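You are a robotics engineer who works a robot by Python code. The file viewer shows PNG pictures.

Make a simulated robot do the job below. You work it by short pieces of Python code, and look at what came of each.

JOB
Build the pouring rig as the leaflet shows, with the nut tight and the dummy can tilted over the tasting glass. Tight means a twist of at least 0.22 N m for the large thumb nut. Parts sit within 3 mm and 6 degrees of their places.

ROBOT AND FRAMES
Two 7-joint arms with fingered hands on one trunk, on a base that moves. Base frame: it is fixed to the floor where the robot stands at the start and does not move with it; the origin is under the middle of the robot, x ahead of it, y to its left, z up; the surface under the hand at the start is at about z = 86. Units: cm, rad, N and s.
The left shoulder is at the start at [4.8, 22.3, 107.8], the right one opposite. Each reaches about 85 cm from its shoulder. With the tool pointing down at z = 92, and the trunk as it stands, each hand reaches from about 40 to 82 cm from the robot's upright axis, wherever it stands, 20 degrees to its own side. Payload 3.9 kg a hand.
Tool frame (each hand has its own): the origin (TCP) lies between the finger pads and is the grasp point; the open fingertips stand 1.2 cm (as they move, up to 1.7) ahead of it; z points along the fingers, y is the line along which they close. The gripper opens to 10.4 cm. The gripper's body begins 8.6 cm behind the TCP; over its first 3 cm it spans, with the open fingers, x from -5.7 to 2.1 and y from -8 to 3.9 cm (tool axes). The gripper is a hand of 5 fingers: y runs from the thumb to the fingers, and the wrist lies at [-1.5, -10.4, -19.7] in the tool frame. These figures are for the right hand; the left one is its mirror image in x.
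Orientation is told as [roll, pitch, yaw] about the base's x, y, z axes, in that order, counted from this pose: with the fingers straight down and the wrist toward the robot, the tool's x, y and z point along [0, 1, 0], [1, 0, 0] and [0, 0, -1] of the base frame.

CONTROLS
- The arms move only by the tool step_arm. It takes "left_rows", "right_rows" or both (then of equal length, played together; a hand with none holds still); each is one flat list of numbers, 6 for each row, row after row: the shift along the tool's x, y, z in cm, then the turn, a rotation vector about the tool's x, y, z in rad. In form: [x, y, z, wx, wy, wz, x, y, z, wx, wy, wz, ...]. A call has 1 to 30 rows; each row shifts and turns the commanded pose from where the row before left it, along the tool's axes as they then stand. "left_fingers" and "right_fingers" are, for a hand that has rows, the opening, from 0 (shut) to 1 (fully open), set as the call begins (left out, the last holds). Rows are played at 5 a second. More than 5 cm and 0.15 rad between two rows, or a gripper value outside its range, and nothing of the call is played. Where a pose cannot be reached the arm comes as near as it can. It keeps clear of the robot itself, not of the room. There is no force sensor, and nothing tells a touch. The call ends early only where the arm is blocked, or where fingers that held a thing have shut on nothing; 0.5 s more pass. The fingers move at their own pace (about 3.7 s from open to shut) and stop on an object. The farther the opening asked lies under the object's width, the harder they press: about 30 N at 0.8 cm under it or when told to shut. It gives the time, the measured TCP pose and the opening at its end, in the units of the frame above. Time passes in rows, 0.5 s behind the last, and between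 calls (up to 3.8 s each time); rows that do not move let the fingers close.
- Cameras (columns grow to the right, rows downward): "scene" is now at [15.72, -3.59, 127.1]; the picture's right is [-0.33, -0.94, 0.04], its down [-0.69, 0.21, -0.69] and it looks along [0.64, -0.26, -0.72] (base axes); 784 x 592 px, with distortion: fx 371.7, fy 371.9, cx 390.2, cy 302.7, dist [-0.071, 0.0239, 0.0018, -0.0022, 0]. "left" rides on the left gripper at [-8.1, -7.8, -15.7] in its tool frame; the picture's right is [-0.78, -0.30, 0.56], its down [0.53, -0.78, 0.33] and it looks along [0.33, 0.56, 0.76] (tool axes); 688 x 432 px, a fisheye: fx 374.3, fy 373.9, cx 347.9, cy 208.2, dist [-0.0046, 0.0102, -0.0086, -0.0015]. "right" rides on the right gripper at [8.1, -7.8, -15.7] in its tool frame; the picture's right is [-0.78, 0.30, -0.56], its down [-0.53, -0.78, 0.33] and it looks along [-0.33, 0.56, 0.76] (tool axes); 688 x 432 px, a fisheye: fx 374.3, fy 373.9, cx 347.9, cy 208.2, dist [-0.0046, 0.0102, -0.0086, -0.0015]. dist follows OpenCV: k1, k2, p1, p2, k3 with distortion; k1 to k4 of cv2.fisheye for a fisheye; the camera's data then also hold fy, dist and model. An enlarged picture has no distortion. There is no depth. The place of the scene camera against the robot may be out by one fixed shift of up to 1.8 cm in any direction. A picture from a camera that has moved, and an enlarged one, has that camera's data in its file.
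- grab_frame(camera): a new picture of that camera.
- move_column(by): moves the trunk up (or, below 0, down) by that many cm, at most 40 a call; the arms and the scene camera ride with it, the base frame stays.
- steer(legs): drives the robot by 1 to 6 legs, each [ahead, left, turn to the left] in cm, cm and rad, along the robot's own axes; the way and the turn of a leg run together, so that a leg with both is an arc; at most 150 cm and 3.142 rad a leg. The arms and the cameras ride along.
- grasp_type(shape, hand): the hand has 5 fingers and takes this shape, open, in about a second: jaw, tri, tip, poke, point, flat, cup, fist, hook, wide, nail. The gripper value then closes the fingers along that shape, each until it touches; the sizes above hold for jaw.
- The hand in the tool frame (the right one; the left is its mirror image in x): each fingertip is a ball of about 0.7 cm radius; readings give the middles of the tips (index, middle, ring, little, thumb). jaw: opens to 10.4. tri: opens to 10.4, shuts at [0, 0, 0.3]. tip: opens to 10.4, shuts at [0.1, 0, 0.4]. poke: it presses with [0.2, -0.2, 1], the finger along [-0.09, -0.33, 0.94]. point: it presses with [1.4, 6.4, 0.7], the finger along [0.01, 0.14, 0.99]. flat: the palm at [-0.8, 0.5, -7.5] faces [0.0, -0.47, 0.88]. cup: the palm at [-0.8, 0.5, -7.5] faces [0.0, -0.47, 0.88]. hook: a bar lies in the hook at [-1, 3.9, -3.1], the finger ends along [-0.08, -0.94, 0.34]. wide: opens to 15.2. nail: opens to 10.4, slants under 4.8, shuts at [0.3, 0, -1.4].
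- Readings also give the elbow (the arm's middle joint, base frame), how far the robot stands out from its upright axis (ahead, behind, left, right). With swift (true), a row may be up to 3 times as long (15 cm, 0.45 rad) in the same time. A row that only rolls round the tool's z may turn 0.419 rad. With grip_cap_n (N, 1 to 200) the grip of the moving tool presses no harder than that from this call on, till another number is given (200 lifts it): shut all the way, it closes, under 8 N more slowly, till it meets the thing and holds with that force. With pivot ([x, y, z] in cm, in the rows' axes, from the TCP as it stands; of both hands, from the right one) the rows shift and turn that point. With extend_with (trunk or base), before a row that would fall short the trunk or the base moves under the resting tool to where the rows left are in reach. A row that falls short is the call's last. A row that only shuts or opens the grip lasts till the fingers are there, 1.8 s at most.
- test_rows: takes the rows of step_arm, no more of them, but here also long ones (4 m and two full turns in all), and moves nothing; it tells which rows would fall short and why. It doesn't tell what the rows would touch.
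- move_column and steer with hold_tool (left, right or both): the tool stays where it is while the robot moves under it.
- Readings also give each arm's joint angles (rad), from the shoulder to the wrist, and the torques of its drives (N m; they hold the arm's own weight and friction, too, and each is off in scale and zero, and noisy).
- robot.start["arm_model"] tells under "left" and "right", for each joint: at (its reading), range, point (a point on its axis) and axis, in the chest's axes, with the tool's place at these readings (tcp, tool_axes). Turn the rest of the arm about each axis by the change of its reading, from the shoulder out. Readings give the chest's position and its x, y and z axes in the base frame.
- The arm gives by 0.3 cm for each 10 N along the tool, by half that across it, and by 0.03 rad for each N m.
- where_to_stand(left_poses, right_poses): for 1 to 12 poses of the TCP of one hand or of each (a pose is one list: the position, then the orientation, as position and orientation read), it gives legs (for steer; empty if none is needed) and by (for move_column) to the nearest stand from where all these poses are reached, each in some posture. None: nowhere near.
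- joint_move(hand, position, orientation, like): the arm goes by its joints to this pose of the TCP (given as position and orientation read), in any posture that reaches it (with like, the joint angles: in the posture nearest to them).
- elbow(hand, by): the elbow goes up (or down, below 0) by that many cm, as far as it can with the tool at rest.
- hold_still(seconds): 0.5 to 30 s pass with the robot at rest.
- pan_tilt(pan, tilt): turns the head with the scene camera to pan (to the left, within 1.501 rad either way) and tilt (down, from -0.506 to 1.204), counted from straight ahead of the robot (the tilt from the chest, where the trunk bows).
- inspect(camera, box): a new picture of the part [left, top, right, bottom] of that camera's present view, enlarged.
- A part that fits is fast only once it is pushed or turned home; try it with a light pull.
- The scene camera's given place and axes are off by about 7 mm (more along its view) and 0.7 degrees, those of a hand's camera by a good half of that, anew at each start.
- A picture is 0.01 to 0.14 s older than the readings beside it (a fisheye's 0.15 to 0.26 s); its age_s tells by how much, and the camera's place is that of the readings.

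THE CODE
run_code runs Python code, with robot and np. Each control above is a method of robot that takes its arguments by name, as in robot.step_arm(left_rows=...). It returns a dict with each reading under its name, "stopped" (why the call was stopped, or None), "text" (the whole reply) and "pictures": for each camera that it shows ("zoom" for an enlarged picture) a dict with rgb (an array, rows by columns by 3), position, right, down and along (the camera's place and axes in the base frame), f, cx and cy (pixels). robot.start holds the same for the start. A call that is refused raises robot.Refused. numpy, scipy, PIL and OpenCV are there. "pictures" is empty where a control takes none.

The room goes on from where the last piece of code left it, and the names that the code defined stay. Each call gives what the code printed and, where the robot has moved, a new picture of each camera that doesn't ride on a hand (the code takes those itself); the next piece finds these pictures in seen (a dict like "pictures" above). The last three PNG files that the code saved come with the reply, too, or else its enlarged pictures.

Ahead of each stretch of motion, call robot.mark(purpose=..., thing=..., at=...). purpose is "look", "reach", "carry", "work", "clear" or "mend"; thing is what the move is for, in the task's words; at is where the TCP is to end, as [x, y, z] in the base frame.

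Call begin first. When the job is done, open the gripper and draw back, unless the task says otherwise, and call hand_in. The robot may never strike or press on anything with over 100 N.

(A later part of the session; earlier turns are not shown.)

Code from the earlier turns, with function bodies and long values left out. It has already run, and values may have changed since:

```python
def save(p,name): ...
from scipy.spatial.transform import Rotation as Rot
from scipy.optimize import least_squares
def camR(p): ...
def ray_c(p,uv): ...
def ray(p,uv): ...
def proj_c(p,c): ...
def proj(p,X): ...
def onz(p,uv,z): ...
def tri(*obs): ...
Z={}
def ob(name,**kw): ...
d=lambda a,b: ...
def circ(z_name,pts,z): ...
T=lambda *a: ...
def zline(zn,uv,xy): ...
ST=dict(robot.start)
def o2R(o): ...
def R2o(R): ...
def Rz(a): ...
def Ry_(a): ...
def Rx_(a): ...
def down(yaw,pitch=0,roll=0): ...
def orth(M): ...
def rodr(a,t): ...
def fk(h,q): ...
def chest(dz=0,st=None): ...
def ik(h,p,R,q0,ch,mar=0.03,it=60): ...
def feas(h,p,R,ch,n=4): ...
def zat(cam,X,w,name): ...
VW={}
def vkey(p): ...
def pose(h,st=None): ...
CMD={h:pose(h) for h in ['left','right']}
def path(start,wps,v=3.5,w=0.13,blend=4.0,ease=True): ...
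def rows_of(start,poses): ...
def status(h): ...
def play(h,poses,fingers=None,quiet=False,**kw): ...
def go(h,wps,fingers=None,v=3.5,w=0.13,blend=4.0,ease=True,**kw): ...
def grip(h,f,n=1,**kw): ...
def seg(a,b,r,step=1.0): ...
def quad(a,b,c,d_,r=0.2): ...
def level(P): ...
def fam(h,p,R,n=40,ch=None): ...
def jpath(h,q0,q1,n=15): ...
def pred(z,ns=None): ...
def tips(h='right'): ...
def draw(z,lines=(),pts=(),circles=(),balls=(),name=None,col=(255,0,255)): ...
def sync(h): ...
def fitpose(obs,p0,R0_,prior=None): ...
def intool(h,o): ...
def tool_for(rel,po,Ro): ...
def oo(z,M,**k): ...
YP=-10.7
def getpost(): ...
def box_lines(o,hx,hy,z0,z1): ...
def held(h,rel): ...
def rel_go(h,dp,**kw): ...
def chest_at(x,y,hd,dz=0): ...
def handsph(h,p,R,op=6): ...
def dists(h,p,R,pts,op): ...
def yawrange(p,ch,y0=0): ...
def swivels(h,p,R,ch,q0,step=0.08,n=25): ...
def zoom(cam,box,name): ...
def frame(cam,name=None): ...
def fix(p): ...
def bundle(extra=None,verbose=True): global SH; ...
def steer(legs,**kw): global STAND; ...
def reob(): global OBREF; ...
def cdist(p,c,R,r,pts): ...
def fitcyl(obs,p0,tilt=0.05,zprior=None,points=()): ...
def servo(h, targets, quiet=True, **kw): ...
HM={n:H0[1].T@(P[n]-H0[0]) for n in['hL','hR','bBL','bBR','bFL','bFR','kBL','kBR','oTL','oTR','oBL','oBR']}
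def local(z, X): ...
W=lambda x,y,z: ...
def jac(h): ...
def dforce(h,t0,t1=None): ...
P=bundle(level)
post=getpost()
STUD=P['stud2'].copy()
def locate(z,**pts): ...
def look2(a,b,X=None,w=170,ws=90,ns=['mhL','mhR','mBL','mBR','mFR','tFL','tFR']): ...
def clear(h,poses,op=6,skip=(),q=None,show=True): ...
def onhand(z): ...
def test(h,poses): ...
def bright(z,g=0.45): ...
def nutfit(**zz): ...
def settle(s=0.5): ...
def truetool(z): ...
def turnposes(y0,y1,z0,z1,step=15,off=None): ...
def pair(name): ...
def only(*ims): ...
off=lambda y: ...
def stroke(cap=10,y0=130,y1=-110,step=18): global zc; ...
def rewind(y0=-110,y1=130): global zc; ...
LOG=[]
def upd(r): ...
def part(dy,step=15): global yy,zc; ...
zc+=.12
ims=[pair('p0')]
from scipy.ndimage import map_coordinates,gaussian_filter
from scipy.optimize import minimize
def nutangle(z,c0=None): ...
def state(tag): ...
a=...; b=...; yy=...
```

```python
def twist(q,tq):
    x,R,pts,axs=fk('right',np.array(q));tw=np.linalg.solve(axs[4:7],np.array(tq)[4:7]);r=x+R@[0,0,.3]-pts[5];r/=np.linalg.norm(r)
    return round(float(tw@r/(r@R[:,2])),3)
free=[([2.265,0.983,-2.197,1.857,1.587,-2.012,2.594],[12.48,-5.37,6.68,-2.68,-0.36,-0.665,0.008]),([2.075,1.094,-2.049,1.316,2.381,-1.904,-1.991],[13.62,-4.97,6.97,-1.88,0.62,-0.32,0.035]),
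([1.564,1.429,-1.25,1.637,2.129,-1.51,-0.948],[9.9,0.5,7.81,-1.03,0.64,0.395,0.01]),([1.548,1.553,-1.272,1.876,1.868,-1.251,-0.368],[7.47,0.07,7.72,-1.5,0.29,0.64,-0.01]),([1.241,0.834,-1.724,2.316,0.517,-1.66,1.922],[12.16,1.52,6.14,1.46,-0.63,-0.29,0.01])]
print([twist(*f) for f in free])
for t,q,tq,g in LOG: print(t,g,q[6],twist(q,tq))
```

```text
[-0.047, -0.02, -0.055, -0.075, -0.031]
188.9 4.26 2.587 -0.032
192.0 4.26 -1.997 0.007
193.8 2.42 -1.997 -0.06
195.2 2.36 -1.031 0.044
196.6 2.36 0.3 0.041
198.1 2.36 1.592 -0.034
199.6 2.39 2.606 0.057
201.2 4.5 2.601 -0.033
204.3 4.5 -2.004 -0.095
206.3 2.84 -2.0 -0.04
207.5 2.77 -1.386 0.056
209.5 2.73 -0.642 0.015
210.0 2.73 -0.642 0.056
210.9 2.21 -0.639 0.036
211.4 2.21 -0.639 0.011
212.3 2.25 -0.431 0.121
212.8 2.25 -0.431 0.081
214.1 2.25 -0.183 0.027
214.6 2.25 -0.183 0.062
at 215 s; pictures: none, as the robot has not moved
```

```python
def tw(n=2): return np.mean([twist(q,tq) for t,q,tq,g in LOG[-n:]])+.045
last=27.5
for i in range(7):
    dy=20 if tw()<.2 else 10
    if yy-dy<-110: break
    play('right',turnposes(yy,yy-dy,zc,zc,step=7,off=off),quiet=True);yy-=dy;a,b,tq=state(yy)
    moved=(last-b[0]+3)%30-3;last=b[0];print('   twist',round(tw(),3),'nut moved',round(moved,1),'of',dy)
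    if tw()>.4 or moved<dy-5: break
only(pair('p1'))
```

```text
10 yaw 10.1 nut (np.float64(10.0), np.float64(0.406)) (np.float64(10.6), np.float64(0.406)) tq [ 6.055 -6.725  7.45  -2.115 -0.635 -0.05   0.01 ] grip 2.2 [[0.92, 1.79, 0.36], [-0.7, 2.07, 0.39], [-0.06, -1.98, 0.21]]
   twist 0.168 nut moved 16.9 of 20
-10 yaw -9.7 nut (np.float64(24.2), np.float64(0.385)) (np.float64(24.3), np.float64(0.333)) tq [ 6.31  -6.     7.08  -2.565 -0.91  -0.185  0.045] grip 2.2 [[0.88, 1.71, 0.36], [-0.61, 1.93, 0.41], [-0.16, -2.02, 0.13]]
   twist 0.206 nut moved 16.3 of 20
-20 yaw -19.8 nut (np.float64(12.9), np.float64(0.386)) (np.float64(17.7), np.float64(0.289)) tq [ 6.49  -7.665  7.145 -0.71   0.06   0.94   0.21 ] grip 2.15 [[1.09, 1.89, 0.39], [-0.94, 1.78, 0.27], [0.21, -1.88, 0.2]]
   twist 0.094 nut moved 6.6 of 10
-40 yaw -39.4 nut (np.float64(13.4), np.float64(0.398)) (np.float64(1.4), np.float64(0.26)) tq [ 7.6   -5.82   6.755 -1.35   0.04  -0.015  0.14 ] grip 2.22 [[0.89, 1.92, 0.27], [-1.02, 1.82, 0.29], [-0.39, -1.92, 0.19]]
   twist 0.206 nut moved 16.3 of 20
-50 yaw -49.5 nut (np.float64(29.5), np.float64(0.373)) (np.float64(29.1), np.float64(0.376)) tq [ 7.6   -6.025  6.565 -1.435 -0.045  0.265  0.255] grip 2.19 [[0.85, 1.88, 0.4], [-1.02, 1.82, 0.29], [-0.28, -1.97, 0.16]]
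   twist 0.279 nut moved 2.3 of 10
at 223 s; pictures: scene, sheet.png
```

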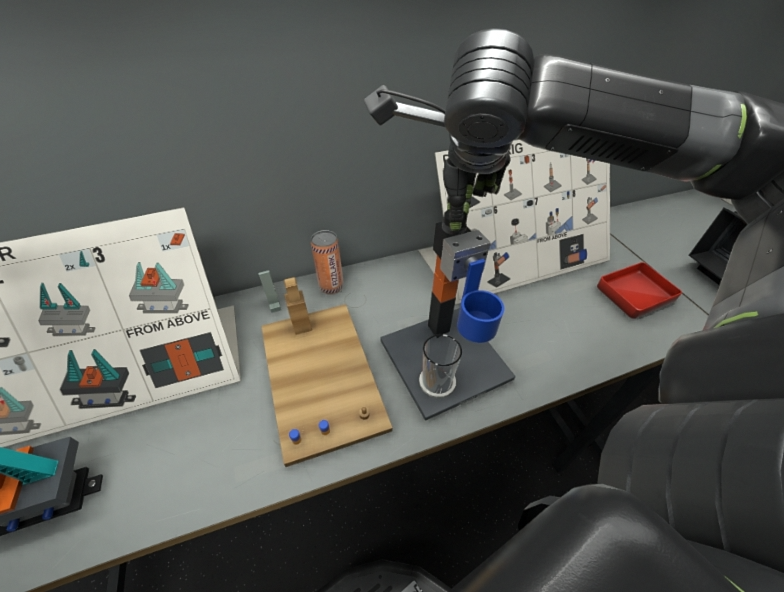

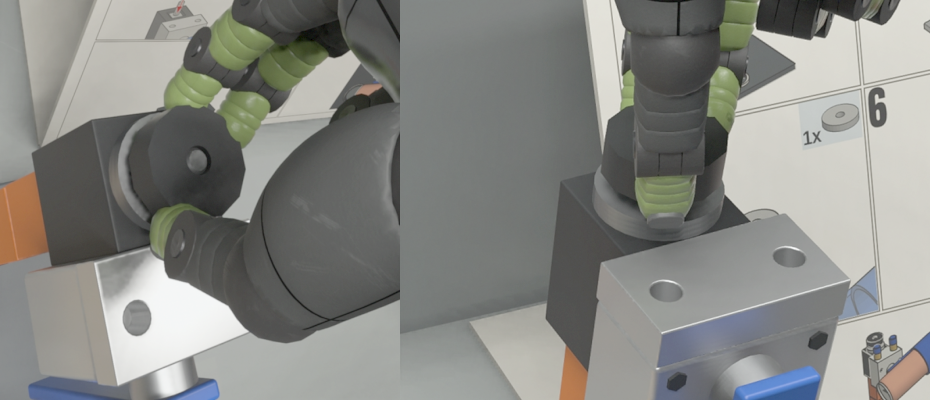

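```python
ims=[]
for i in range(2):
    play('right',turnposes(yy,yy-10,zc,zc,step=7,off=off),quiet=True);yy-=10;a,b,tq=state(yy)
    upd(robot.hold_still(seconds=.5));print('   twist',round(tw(3),3),[twist(q,tq)+.045 for t,q,tq,g in LOG[-3:]]);ims.append(pair('p1'))
    if tw(3)>.42: break
only(*ims);zat('scene',[40,-23,87],150,'st');draw('st',pts=[P[n] for n in['pFL','pFR','pBL','pBR']])
```

```text
-60 yaw -59.2 nut (np.float64(19.3), np.float64(0.351)) (np.float64(20.6), np.float64(0.327)) tq [ 8.895 -6.11   6.82  -1.745 -0.355  0.165  0.295] grip 2.18 [[0.85, 1.88, 0.4], [-1.02, 1.82, 0.29], [-0.28, -1.97, 0.16]]
   twist 0.302 [0.323, 0.304, 0.27999999999999997]
-70 yaw -69.1 nut (np.float64(10.2), np.float64(0.409)) (np.float64(11.0), np.float64(0.267)) tq [ 9.755 -6.195  7.21  -2.23  -0.48   0.44   0.41 ] grip 2.15 [[0.85, 1.88, 0.4], [-0.85, 1.78, 0.31], [-0.15, -2.02, 0.27]]
   twist 0.389 [0.408, 0.367, 0.39199999999999996]
at 227 s; pictures: scene, sheet.png, st.png
```

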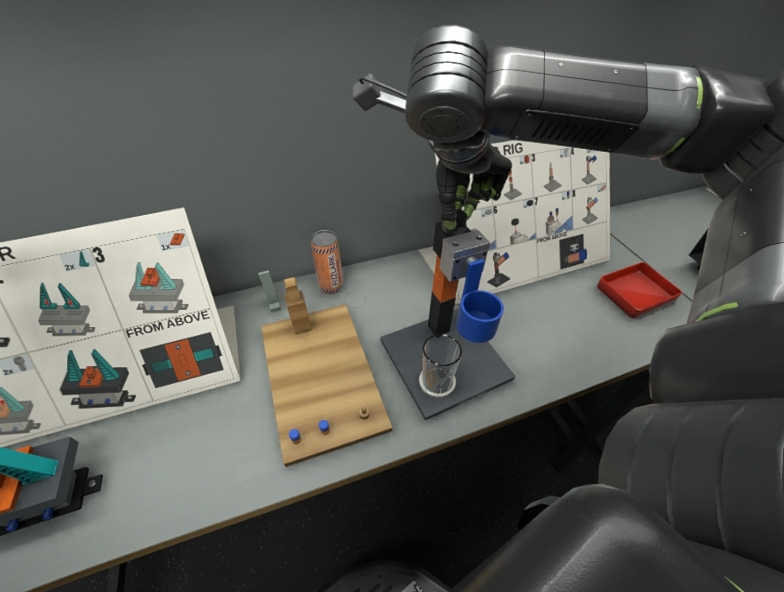

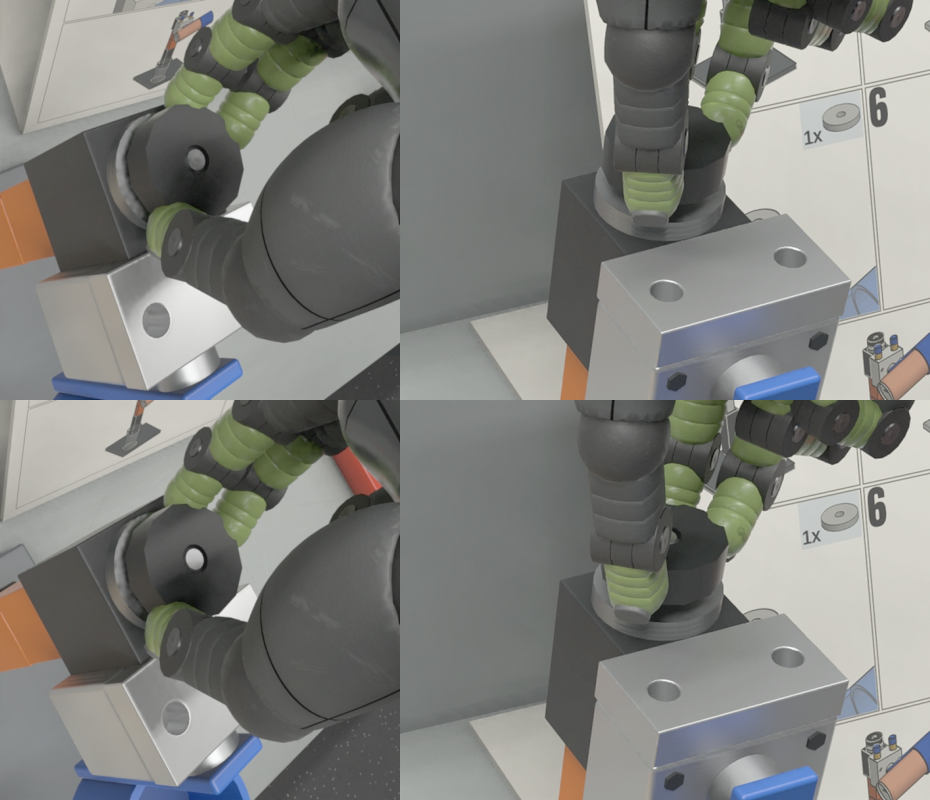

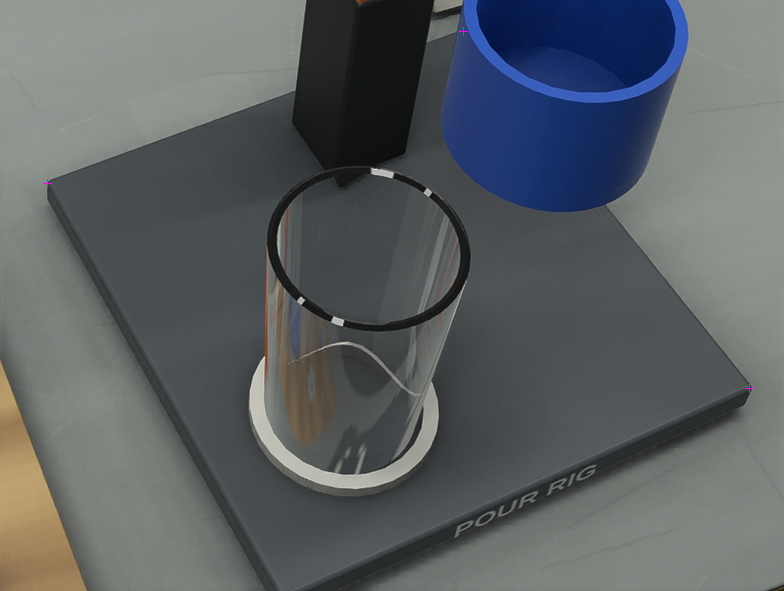

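```python
robot.mark(purpose='clear',thing='large thumb nut',at=[45.9,-26.1,118])
grip('right',0.44,1);print('baseline twist',tw(1));pair('p1');print('nut',nutangle('p1a')[:2])
Q2=P['pin2'].copy();Q1=P['pin1'].copy();print(Q1,Q2)
Rp=down(10);pp=Q2+[0,0,-.6+.38]
sync('right');p0,R0_=CMD['right']
ps=path(CMD['right'],[(p0+[0,0,5],R0_),((43,-8,114),down(-5)),(pp+[0,0,10],Rp),(pp+[0,0,3.2],Rp)],blend=2.5,v=3.8)
clear('right',ps+[(pp,Rp)],op=4.5);test('right',ps+[(pp,Rp)])
robot.mark(purpose='reach',thing='first blue-capped pin',at=[float(x) for x in pp])
play('right',ps[:3],quiet=True);play('right',ps[3:],fingers=0.32,quiet=True);settle()
zat('right',Q2,170,'q1');onhand('q1');pred('q1',['pin1','pin2','peg']);zat('scene',post+[-2,0,0],100,'q2');pred('q2',['mhL','mhR','mBL','mBR','mFR','stud2']);print(nutangle('q2')[:2])
```

```text
right t 228.3 p [ 45.93 -26.1  113.04] o [  0.2   0.1 -69.7] err [ 0.038  0.181 -0.254] [ 0.13 -0.2   0.33] grip 4.67 
   q [2.105, 1.234, -1.897, 2.117, 1.21, -1.913, 1.95] tq [10.4, -4.93, 6.88, -2.15, -0.63, -0.31, 0.0] elbow [19.23, -38.62, 130.7]
baseline twist -0.0030000000000000027
nut (np.float64(10.4), np.float64(0.536))
[41.783  5.682 89.768] [40.552  1.367 89.742]
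ik fail 12 [ 2.01   1.028 -1.9    2.483  1.103 -1.343  1.502]
ik fail 13 [ 1.997  0.938 -2.018  2.483  0.991 -1.267  1.585]
ik fail 14 [ 1.962  0.841 -2.117  2.483  0.857 -1.215  1.687]
ik fail 15 [ 1.88   0.771 -2.177  2.483  0.703 -1.21   1.776]
{('post', 'hand'): (1.9, 0), ('head', 'hand'): (2.5, 0), ('table', 'hand'): (2.3, 19)} q [ 1.607  0.705 -2.28   2.361  0.358 -1.206  1.895] elbow [ 34.048 -28.076 124.146]
right hand would fall short: row 15 (row 15: joint 4 at its end (1 is at the shoulder); short by 3.8 cm and 0.052 rad; another posture of the arm reaches the last pose; with extend_with the robot looks for a place from which the rows are in reach)
right t 233.5 p [ 41.9   -4.39 108.06] o [0.1 0.7 1.3] err [ 1.348 -5.757 15.338] [-0.02  0.75 -8.74] grip 3.33 
   q [1.99, 1.044, -1.866, 2.506, 1.108, -1.365, 1.503] tq [10.42, -2.27, 6.23, -1.9, -0.67, 0.02, 0.04] elbow [25.03, -35.24, 131.59]
q1 {'pin1': (288, 177), 'pin2': (404, 287), 'peg': (570, 424)}
q2 {'mhL': (337, 378), 'mhR': (515, 323), 'mBL': (240, 336), 'mBR': (505, 257), 'mFR': (606, 358), 'stud2': (329, 148)}
(np.float64(10.8), np.float64(0.192))
at 233 s; pictures: scene, tmp_b.png, q1.png, q2.png
```

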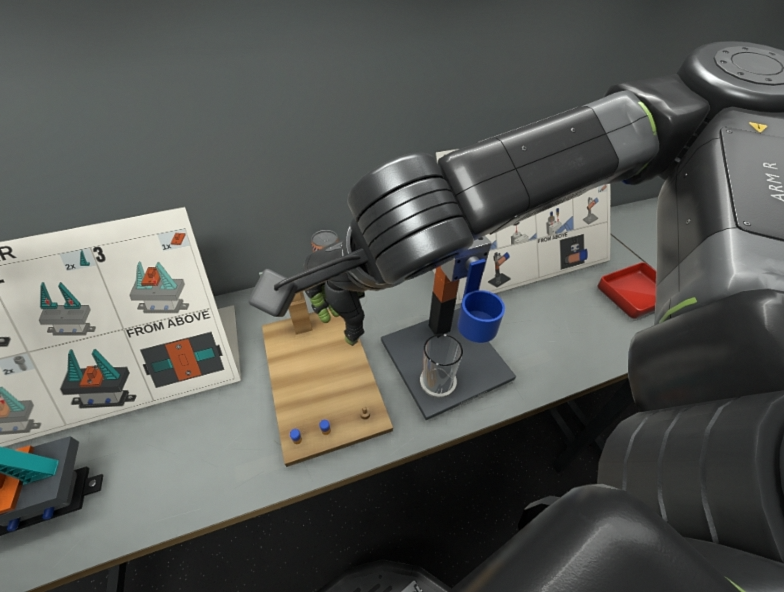

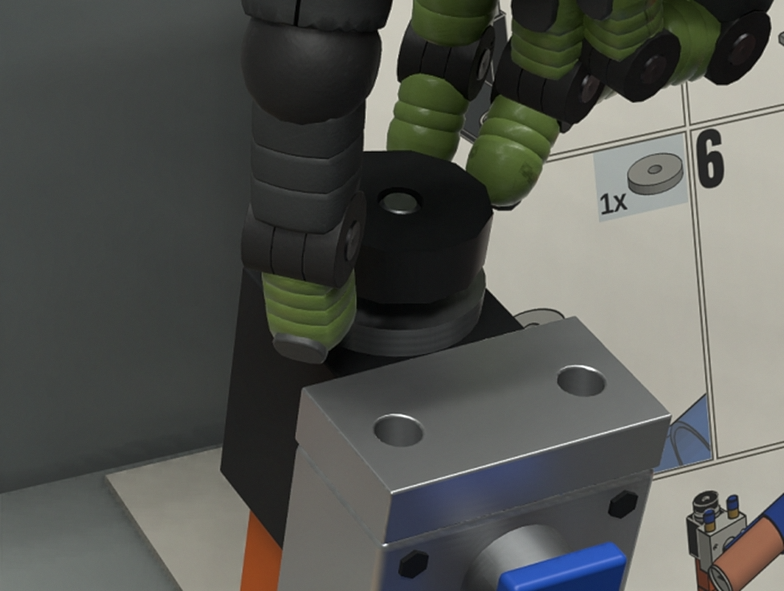

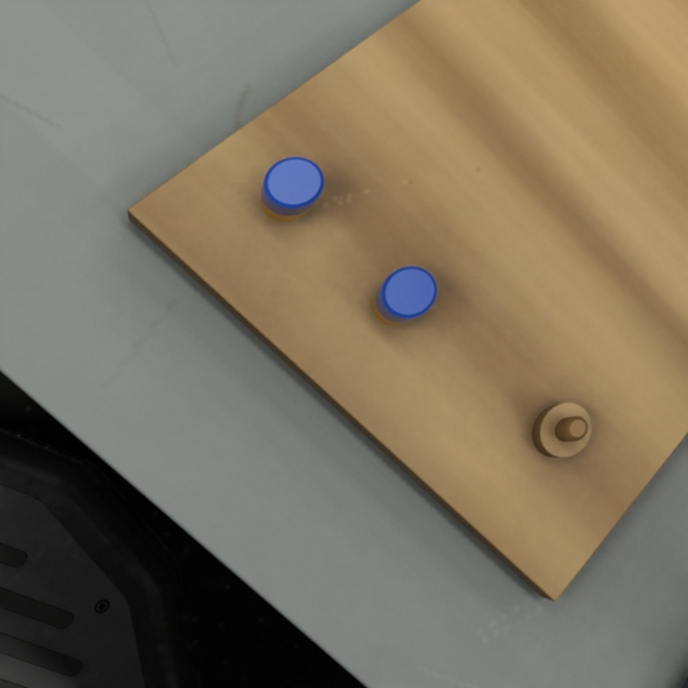

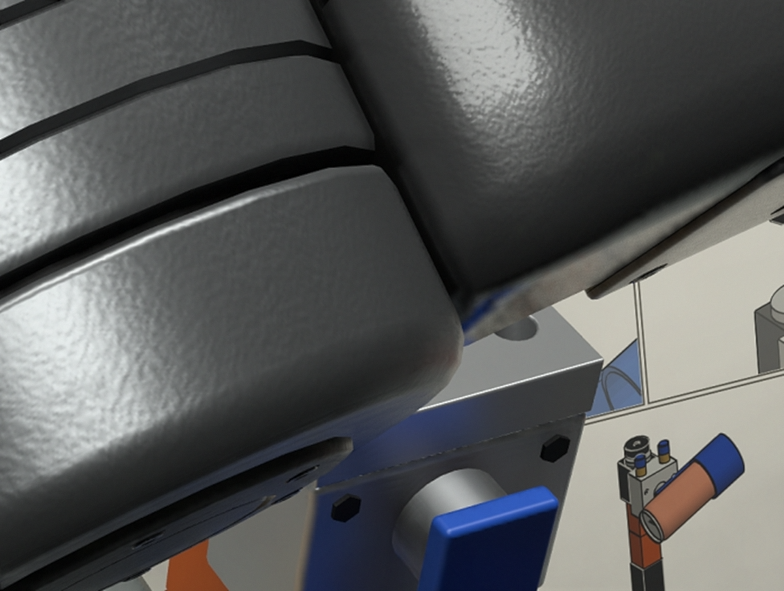

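```python
def play(h,poses,fingers=None,quiet=False,**kw):
    for i in range(0,len(poses),30):
        ch=poses[i:i+30];a={h+'_rows':rows_of(CMD[h],ch)}
        t=robot.test_rows(**a)['text']
        if 'every row' not in t: raise RuntimeError(t)
        if fingers is not None and i==0: a[h+'_fingers']=float(fingers)
        r=upd(robot.step_arm(**a,**kw));CMD[h]=ch[-1]
        if r['stopped'] or np.linalg.norm(pose(h)[0]-CMD[h][0])>1.2:
            print('STOPPED',r['text'][-500:]);status(h);CMD[h]=pose(h);raise RuntimeError('stopped')
    if not quiet: status(h)
    return r
sync('right');Rp=down(30)
ps=path(CMD['right'],[((44,-1,102),down(22)),(pp+[.5,0,7],Rp),(pp+[0,0,3.8],Rp)],blend=2.5,v=3)
clear('right',ps+[(pp,Rp)],op=3.5)
play('right',ps,quiet=True);settle()
zat('right',Q2,150,'q1');onhand('q1');pred('q1',['pin1','pin2','peg']);zat('scene',Q2+[0,0,1],90,'q2');tp=tips();draw('q2',balls=[(t,.7) for t in tp[[0,1,4]]],pts=[Q2]);print(ST['right_fingertips'])
```

```text
ik fail 0 [ 1.974  1.042 -1.892  2.483  1.08  -1.314  1.456]
{('table', 'hand'): (2.3, 9), ('head', 'arm'): (6.8, 9)} q [ 1.464  0.909 -2.09   2.327  0.396 -0.934  1.347] elbow [ 29.261 -32.823 121.237]
right t 236.2 p [40.7   1.35 93.13] o [-0.2  0.1 29.8] err [ 0.148 -0.017 -0.192] [-0.18 -0.04 -0.21] grip 3.33 
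   q [1.545, 0.939, -2.04, 2.396, 0.524, -0.983, 1.297] tq [11.54, -0.22, 6.26, 1.42, -0.56, 0.16, 0.01] elbow [29.0, -33.05, 123.06]
q1 {'pin1': (250, 14), 'pin2': (348, 312)}
[[0.82, 2.27, 0.31], [-0.92, 2.4, 0.47], [-2.44, -0.7, -5.52], [-3.64, -0.82, -6.23], [0.03, -2.4, 0.3]]
at 236 s; pictures: scene, q1.png, q2.png
```

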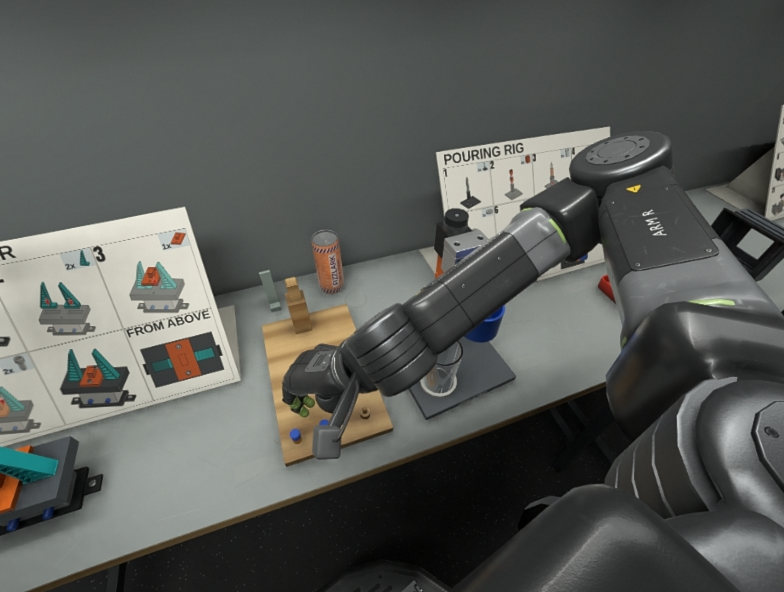

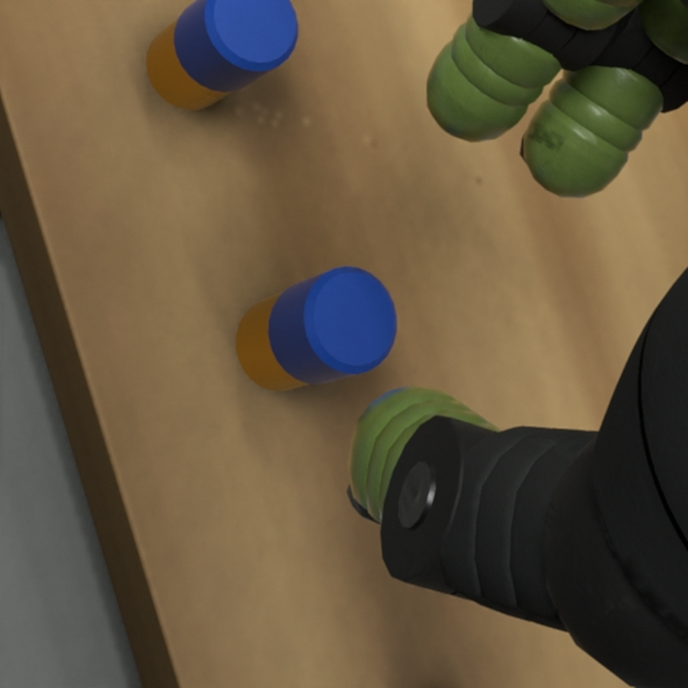

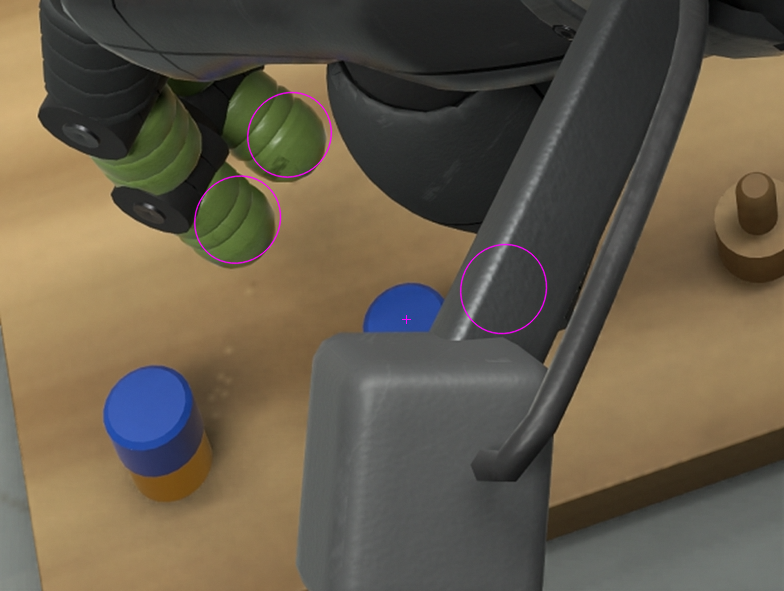

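```python
Ql=onz(fix(Z['q1']),(353,319),Q2[2]+.05);print(Ql)
PQ=np.array([-.03,.1,.38])
pp=Ql+[0,0,-.6]-Rp@PQ;dp=pp-pose('right')[0];print(dp);p0=CMD['right'][0]
play('right',[(p0+dp*[a,a,b],Rp) for a,b in[(.4,.15),(.9,.45),(1,.75),(1,.93),(1,1)]],fingers=.27,quiet=True);settle()
zat('right',Q2,150,'q3');onhand('q3');draw('q3',pts=[pose('right')[0]+Rp@PQ+[0,0,.6]])
```

```text
[40.533  1.268 89.792]
[-0.269 -0.106 -3.558]
right t 238.1 p [40.38  1.22 89.47] o [ 0.   0.  29.8] err [ 0.096 -0.041 -0.295] [ 0.    0.   -0.21] grip 2.97 
   q [1.452, 0.922, -2.082, 2.344, 0.384, -0.951, 1.347] tq [11.55, 1.11, 6.03, 1.83, -0.54, 0.11, 0.02] elbow [29.1, -32.83, 121.2]
at 238 s; pictures: scene, q3.png
```

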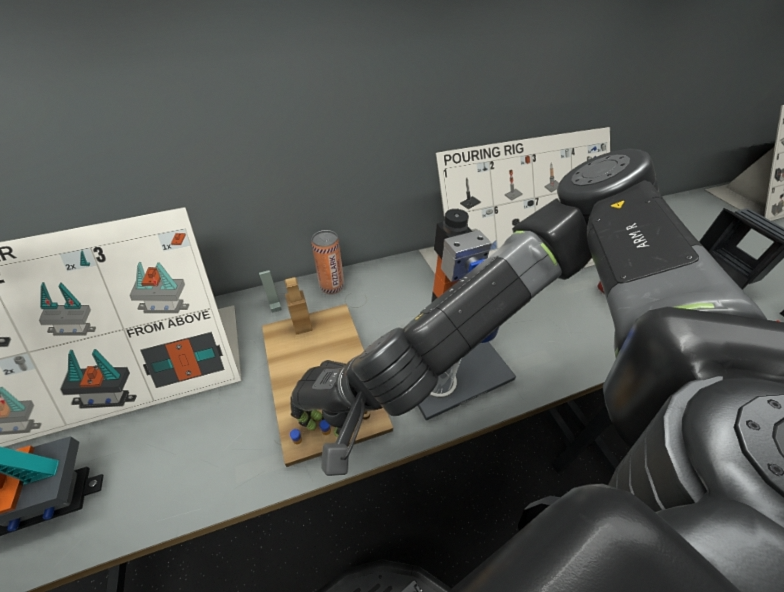

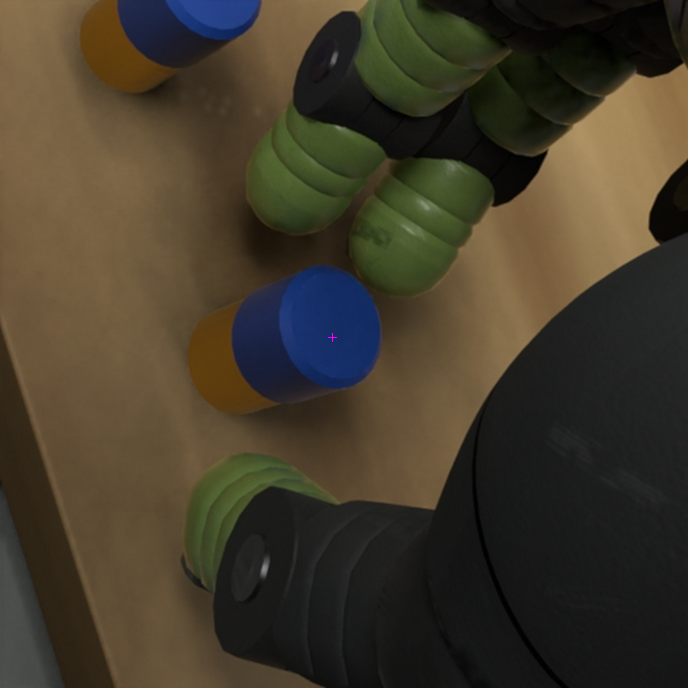

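```python
grip('right',0.0,3,grip_cap_n=9);print(ST['right_fingertips'])
robot.mark(purpose='carry',thing='first blue-capped pin',at=[41.7,-27.1,113.3])
p0=CMD['right'][0]
play('right',[(p0+[0,0,z],Rp) for z in[.3,.9,1.7,2.6,3.5,4]]);print(ST['right_fingertips'])
zat('right',pose('right')[0]-[0,0,1],150,'q4');onhand('q4')
Rh=down(80);ph=P['mhR']+[0,0,2.3]
ps=path(CMD['right'],[((44,-1,103),down(45)),((44,-8,118),down(65)),(ph+[0,0,5.5],Rh),(ph+[0,0,2.8],Rh)],blend=2.5,v=3.5)
clear('right',ps,op=2);test('right',ps)
```

```text
right t 240.4 p [40.38  1.23 89.48] o [ 0.   0.  29.8] err [ 0.096 -0.031 -0.285] [ 0.    0.   -0.21] grip 0.79 
   q [1.452, 0.922, -2.082, 2.346, 0.384, -0.951, 1.347] tq [11.43, 1.2, 5.69, 1.79, -0.42, 0.08, -0.02] elbow [29.1, -32.83, 121.2]
[[0.96, 0.81, 0.39], [-0.88, 0.85, 0.45], [-2.43, -0.76, -6.29], [-3.5, -0.82, -6.76], [-0.04, -1.36, 0.29]]
right t 242.0 p [40.35  1.27 93.49] o [ 0.   0.  29.8] err [ 0.066  0.009 -0.275] [ 0.    0.   -0.21] grip 0.8 
   q [1.552, 0.949, -2.042, 2.414, 0.527, -0.99, 1.297] tq [11.93, -0.34, 6.41, 1.4, -0.5, 0.09, 0.0] elbow [28.6, -33.77, 123.56]
[[0.96, 0.81, 0.39], [-0.88, 0.85, 0.45], [-2.47, -0.57, -6.52], [-3.72, -0.59, -7.01], [-0.04, -1.36, 0.29]]
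{('post', 'hand'): (2.9, 16), ('head', 'hand'): (3.9, 16)} q [ 2.223  1.471 -1.925  1.636  2.258 -1.607 -1.135] elbow [ 12.462 -40.349 127.171]
every row is in reach
at 242 s; pictures: scene, q4.png
```

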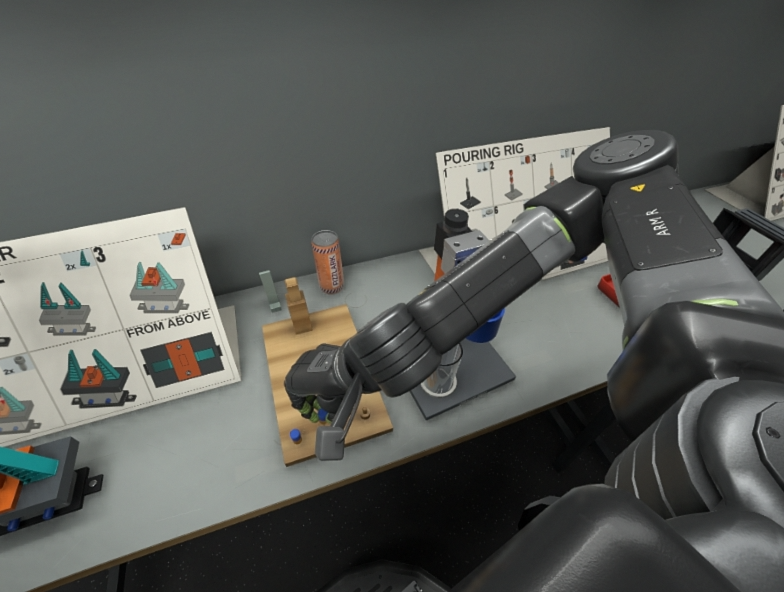

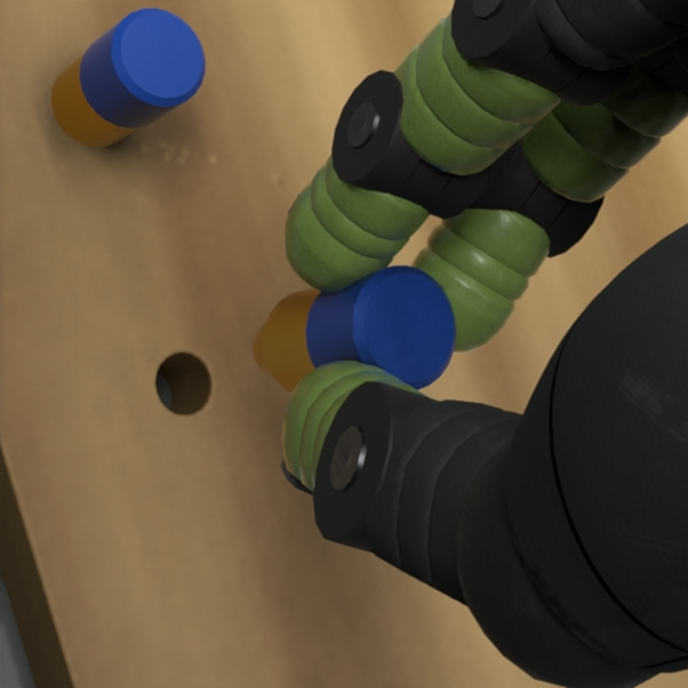

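```python
play('right',ps,quiet=True);settle();print(ST['right_fingertips'])
zat('right',P['mhR']+[.5,1,1.5],190,'q5');pred('q5',['mhL','mhR','mBL','mBR','mFR','stud2']);zat('scene',P['mhR']+[1,1,1.5],100,'q6');pred('q6',['mhL','mhR','mBL','mBR','mFR','stud2']);zat('scene',[42,-24,93],190,'q7');pred('q7',['pFL','pFR','pBL','wBR'])
```

```text
right t 246.8 p [ 41.31 -27.24 115.88] o [-0.5  0.1 80.2] err [-0.391 -0.083 -0.283] [-0.14 -0.44  0.21] grip 0.85 
   q [2.128, 1.499, -1.806, 1.663, 2.241, -1.618, -1.124] tq [8.28, -7.28, 7.52, -1.27, 0.68, 0.27, 0.02] elbow [12.22, -40.32, 126.77]
[[0.78, 0.66, 0.47], [-0.95, 0.92, 0.35], [-2.51, -0.39, -6.53], [-3.72, -0.59, -7.01], [-0.05, -1.42, 0.21]]
q5 {'mhL': (340, 207), 'mhR': (274, 375), 'mBL': (419, 212), 'mBR': (330, 463), 'mFR': (187, 386), 'stud2': (514, 366)}
q6 {'mhL': (277, 426), 'mhR': (455, 371), 'mBL': (180, 385), 'mBR': (445, 306), 'mFR': (545, 406), 'stud2': (269, 197)}
q7 {'pFR': (669, 494), 'pBL': (115, 332)}
at 247 s; pictures: scene, q5.png, q6.png, q7.png
```

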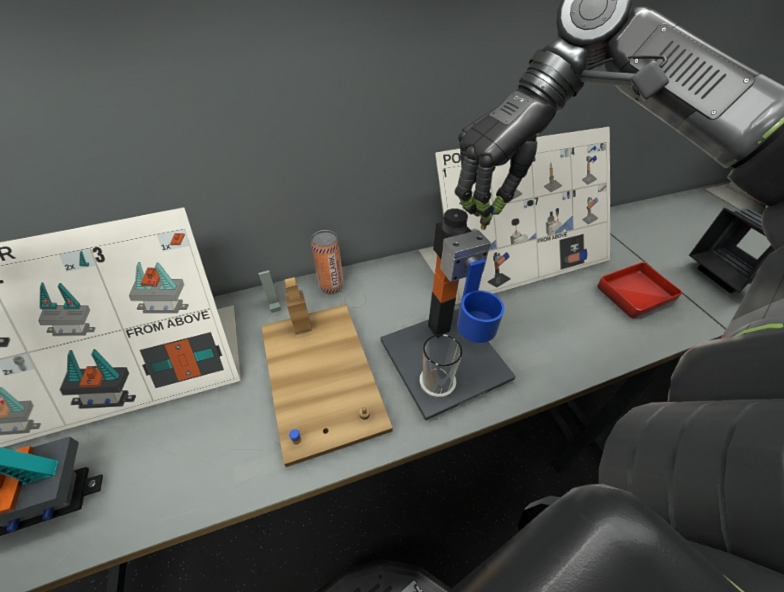

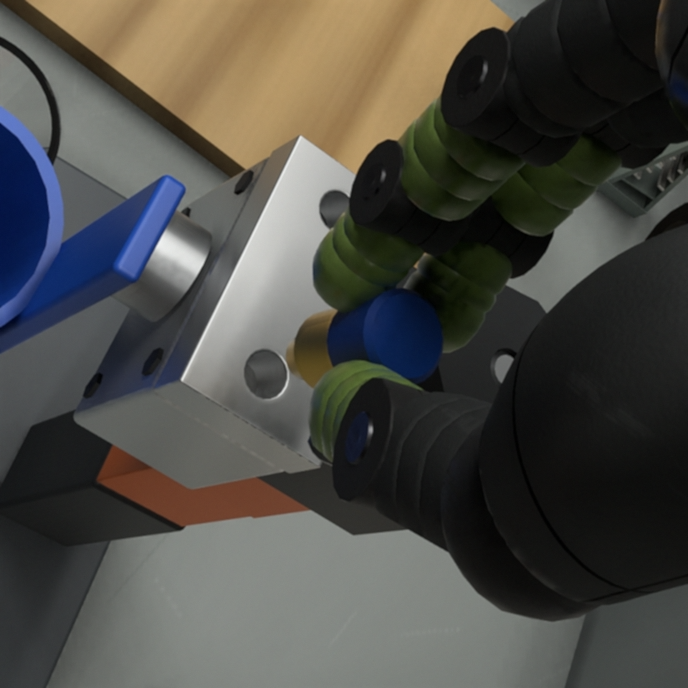

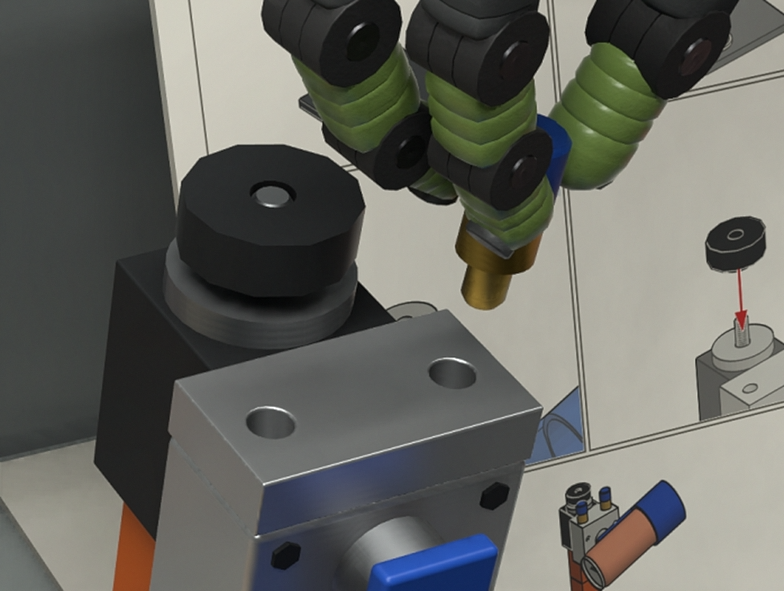

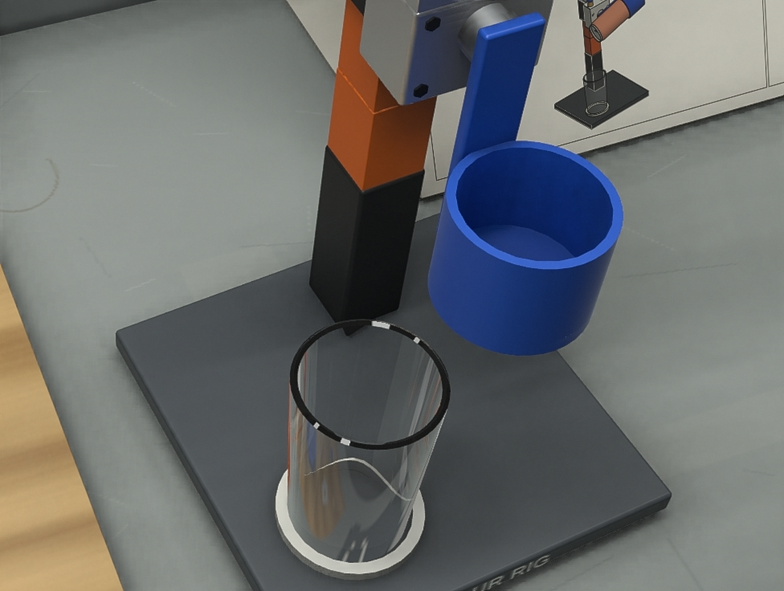

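```python
def locate_multi(**zz):
    z0=list(zz)[0];k=vkey(Z[z0]);hand=Z[z0]['cam']!='scene'
    sd=np.array([.15]*3+[.003]*3) if hand else np.array([.06]*3+[.0015]*3)
    def res(x):
        VW[k]=x
        return np.r_[np.concatenate([proj(fix(Z[z]),P[n])[0]-uv for z in zz for n,uv in zz[z].items()])/1.2,x/sd]
    s=least_squares(res,np.zeros(6),x_scale=sd);VW[k]=s.x;print(z0,s.x[:3],np.degrees(s.x[3:]).round(2),(1.2*np.sqrt((s.fun[:-6]**2).mean())).round(2))
locate_multi(q6=dict(stud2=(272,195.5)),q7=dict(pFR=(671,494),pBL=(117,332)))
print('before');fitpose(oo('b2',HM,hL=(396,525),hR=(573,470),bBL=(299,484),bBR=(564,405),bFR=(665,505),kBL=(231,362))+oo('b1',HM,hL=(53.5,275),hR=(105,511),bBL=(139,200),bBR=(216,536),bFR=(27,606)),post,Rz(YP))
print('after');H1=fitpose(oo('q6',HM,hL=(271.5,423),hR=(452,374),bBL=(175,380),bBR=(448,309),bFR=(543,409),bFL=(263,484),kBL=(117,263),oTL=(286,555),oTR=(495,497)),post,Rz(YP))
for a,b in dict(mhL='hL',mhR='hR',mBL='bBL',mBR='bBR',mFL='bFL',mFR='bFR',moTL='oTL',moTR='oTR',moBR='oBR',moBL='oBL',mkBL='kBL',mkBR='kBR').items(): P[a]=H1[0]+H1[1]@HM[b]
locate('q5',mhR=(266.5,374),mFL=(301,136),mFR=(181,381),moTL=(244,182),moTR=(152,363),moBR=(93,386))
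print(T('q5',(305,355),'q6',(484,298)),P['mhR'])
print(zline('q6',(484,298),P['mhR'][:2]))
```

```text
q6 [-0.011  0.012  0.016] [-0.01 -0.03  0.  ] 0.21
before
fit [ 45.749 -25.947 110.971] rpy [  0.31   0.36 -10.62] rms px 1.03
after
fit [ 45.816 -26.055 110.844] rpy [ -0.07   1.55 -13.41] rms px 1.16
q5 view [ 0.135 -0.036  0.115] [-0.    0.06  0.13] rms 0.78
(array([ 41.442, -27.075, 112.863]), [0.023, 0.023]) [ 41.714 -27.05  111.019]
(np.float64(112.747), np.float64(0.25))
at 247 s; pictures: none, as the robot has not moved
```

```python
tip=T('q5',(305,355),'q6',(484,298))[0];tp_,tR=truetool('q5');print(tp_,tR.T@(tip-tp_))
for L in[3.3,3.5]: print(onz(fix(Z['q5']),(408,337),tip[2]+L)-tip)
draw('q6',circles=[(tip,.37,(0,0,1)),(tip+[0,0,1],.68,(0,0,1)),(tip+[0,0,3.35],.75,(0,0,1))],name='o')
dd=P['mhR']-tip;p0=CMD['right'][0]
play('right',[(p0+[dd[0]*a,dd[1]*a,(dd[2]+.4)*b],Rh) for a,b in[(.6,.3),(1,.75),(1,1)]],quiet=True);settle()
def look3(a,b,hole):
    ns=['mhL','mhR','mBL','mBR','mFR','mFL','moTL','moTR','moBR','stud2']
    zat('right',P[hole]+[0,.5,.5],150,a);pred(a,ns);zat('scene',post+[-3,0,1.5],90,b);pred(b,ns)
look3('q8','q9','mhR')
```

```text
[ 41.328 -27.131 115.792] [-0.081  0.074  2.93 ]
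[-0.003 -0.291  3.3  ]
[-0.129 -0.368  3.5  ]
right t 248.2 p [ 41.77 -27.23 114.54] o [-0.5  0.1 80.2] err [-0.203 -0.098 -0.179] [-0.14 -0.44  0.21] grip 0.85 
   q [2.098, 1.496, -1.819, 1.667, 2.234, -1.581, -1.145] tq [8.74, -6.27, 7.7, -1.29, 0.71, 0.26, 0.01] elbow [12.16, -40.37, 126.46]
q8 {'mhL': (427, 151), 'mhR': (331, 365), 'mBL': (531, 164), 'mBR': (399, 492), 'mFR': (215, 372), 'mFL': (376, 49), 'moTL': (298, 112), 'moTR': (178, 349), 'moBR': (94, 383), 'stud2': (654, 360)}
q9 {'mhL': (264, 428), 'mhR': (467, 374), 'mBL': (157, 383), 'mBR': (463, 304), 'mFR': (568, 411), 'mFL': (258, 495), 'moTL': (282, 577), 'moTR': (512, 510), 'stud2': (266, 176)}
at 248 s; pictures: scene, o.png, q8.png, q9.png
```

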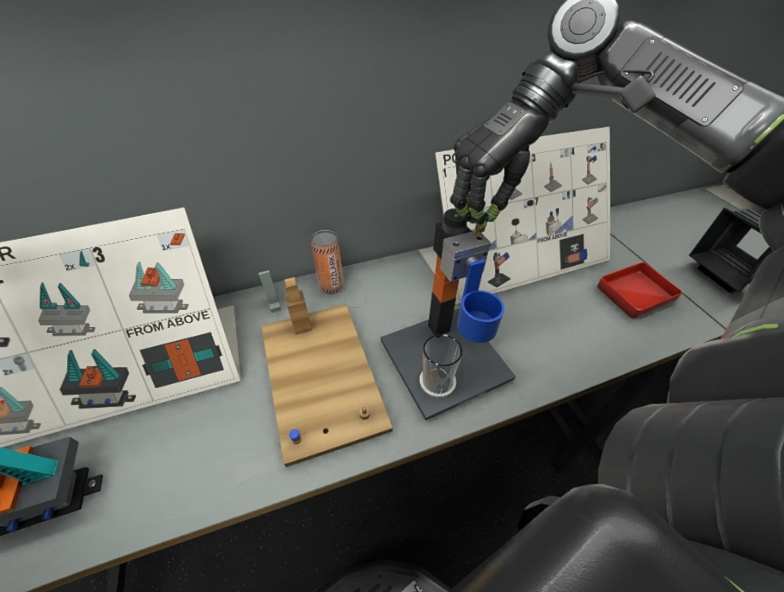

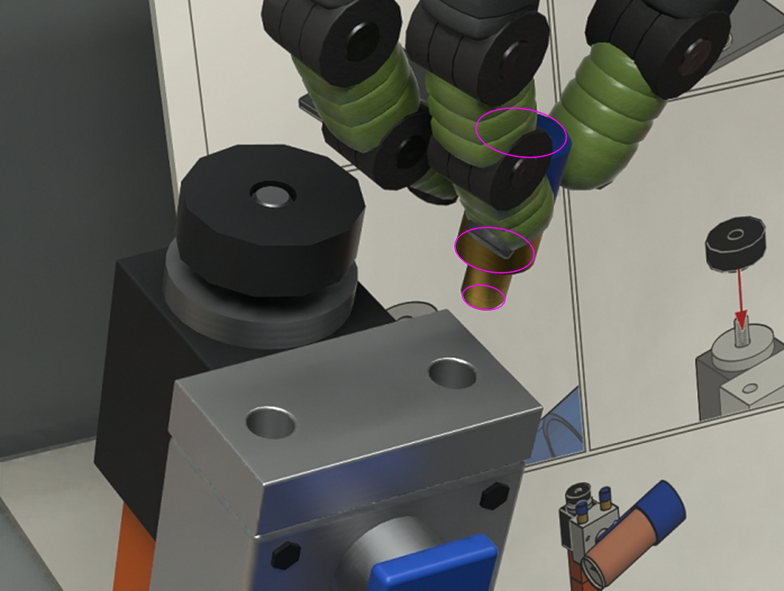

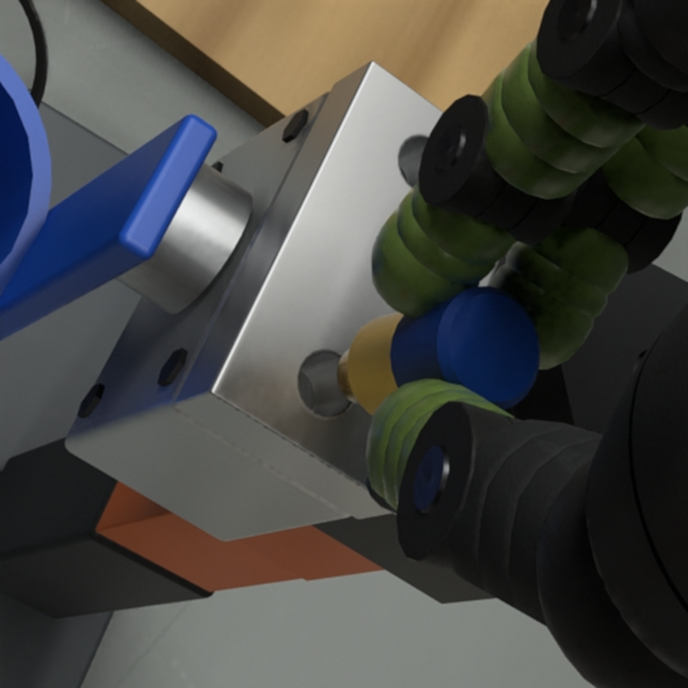

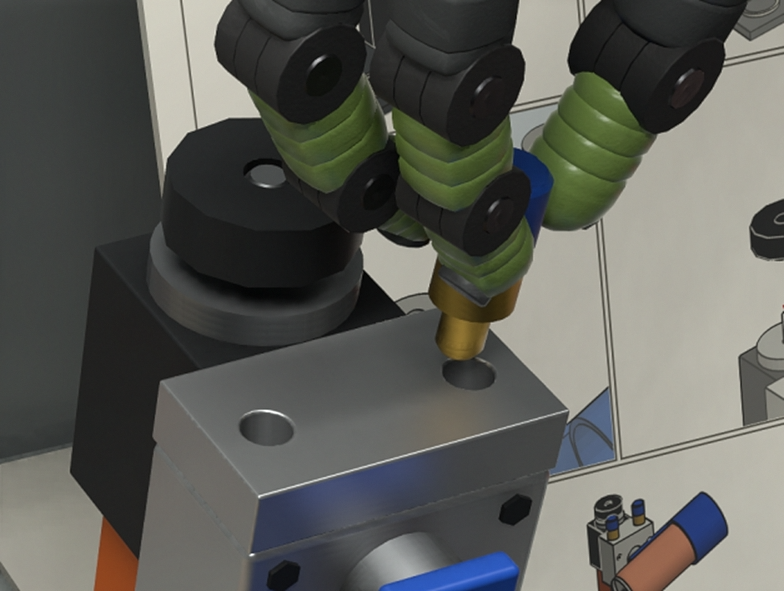

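```python
locate('q8',mhR=(326.5,383),mFL=(371,62),mFR=(212,391),moTL=(295,126),moTR=(173,367),moBR=(92,401))
locate('q9',mhL=(266.5,427.5),mhR=(469,373.5),mBL=(160,381),mFR=(569,411),mFL=(257,495),stud2=(267,174))
PD=dict(h1=1.05,h2=2.2,h3=3.35,r0=.29,r1=.70,r2=.75)
def fitpin(obs,p0,free=False):
    fx={o[0]:fix(Z[o[0]]) for o in obs};keys=list(PD);d0=np.array([PD[k] for k in keys])
    def res(x):
        R=Rot.from_rotvec([x[3],x[4],0]).as_matrix();r=[];D=dict(zip(keys,x[5:]))
        C={0:(0,D['r0']),1:(D['h1'],D['r1']),2:(D['h2'],D['r2']),3:(D['h3'],D['r2'])}
        for z,k,pts in obs: r+=cdist(fx[z],x[:3]+R[:,2]*C[k][0],R,C[k][1],pts)
        return np.r_[r,(x[5:]-d0)/np.array([.1,.1,.1,.02,.02,.02])*(1 if free else 30)]
    s=least_squares(res,np.r_[p0,0,0,d0]);R=Rot.from_rotvec([s.x[3],s.x[4],0]).as_matrix()
    print('pin',s.x[:3],'tilt',np.degrees(s.x[3:5]).round(1),s.x[5:],'rms',np.sqrt((s.fun**2).mean()).round(2))
    if free: PD.update(zip(keys,s.x[5:]))
    return s.x[:3],R
o=fitpin([('q8',0,[(337,372),(339,360),(342,388)]),('q8',1,[(348,360),(355,335),(370,319),(352,392),(368,412)]),('q8',2,[(391,345),(398,322),(396,380)]),('q8',3,[(437,335),(450,300),(480,287),(520,305),(539,355),(527,395)]),
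 ('q9',0,[(448,357),(460,360),(472,357)]),('q9',1,[(429,295),(445,314),(475,321),(505,314),(514,303)]),('q9',3,[(530,152),(548,165),(552,178)])],P['mhR']+[0,0,.5],free=True)
print(o[0]-P['mhR'])
def pincirc(o): return [(o[0]+o[1][:,2]*h,r,o[1][:,2]) for h,r in[(0,PD['r0']),(PD['h1'],PD['r1']),(PD['h2'],PD['r2']),(PD['h3'],PD['r2'])]]
for z in['q8','q9']: draw(z,circles=pincirc(o)+[(P['mhR'],.46,(0,0,1))])
```

```text
q8 view [ 0.065 -0.165  0.152] [ 0.08 -0.02  0.25] rms 0.98
q9 view [0.002 0.003 0.007] [-0.03 -0.01 -0.04] rms 0.96
pin [ 41.937 -26.922 111.424] tilt [ 4.4 -0. ] [0.992 2.206 3.29  0.313 0.698 0.75 ] rms 1.19
[0.222 0.128 0.405]
at 248 s; pictures: q8.png, q9.png
```

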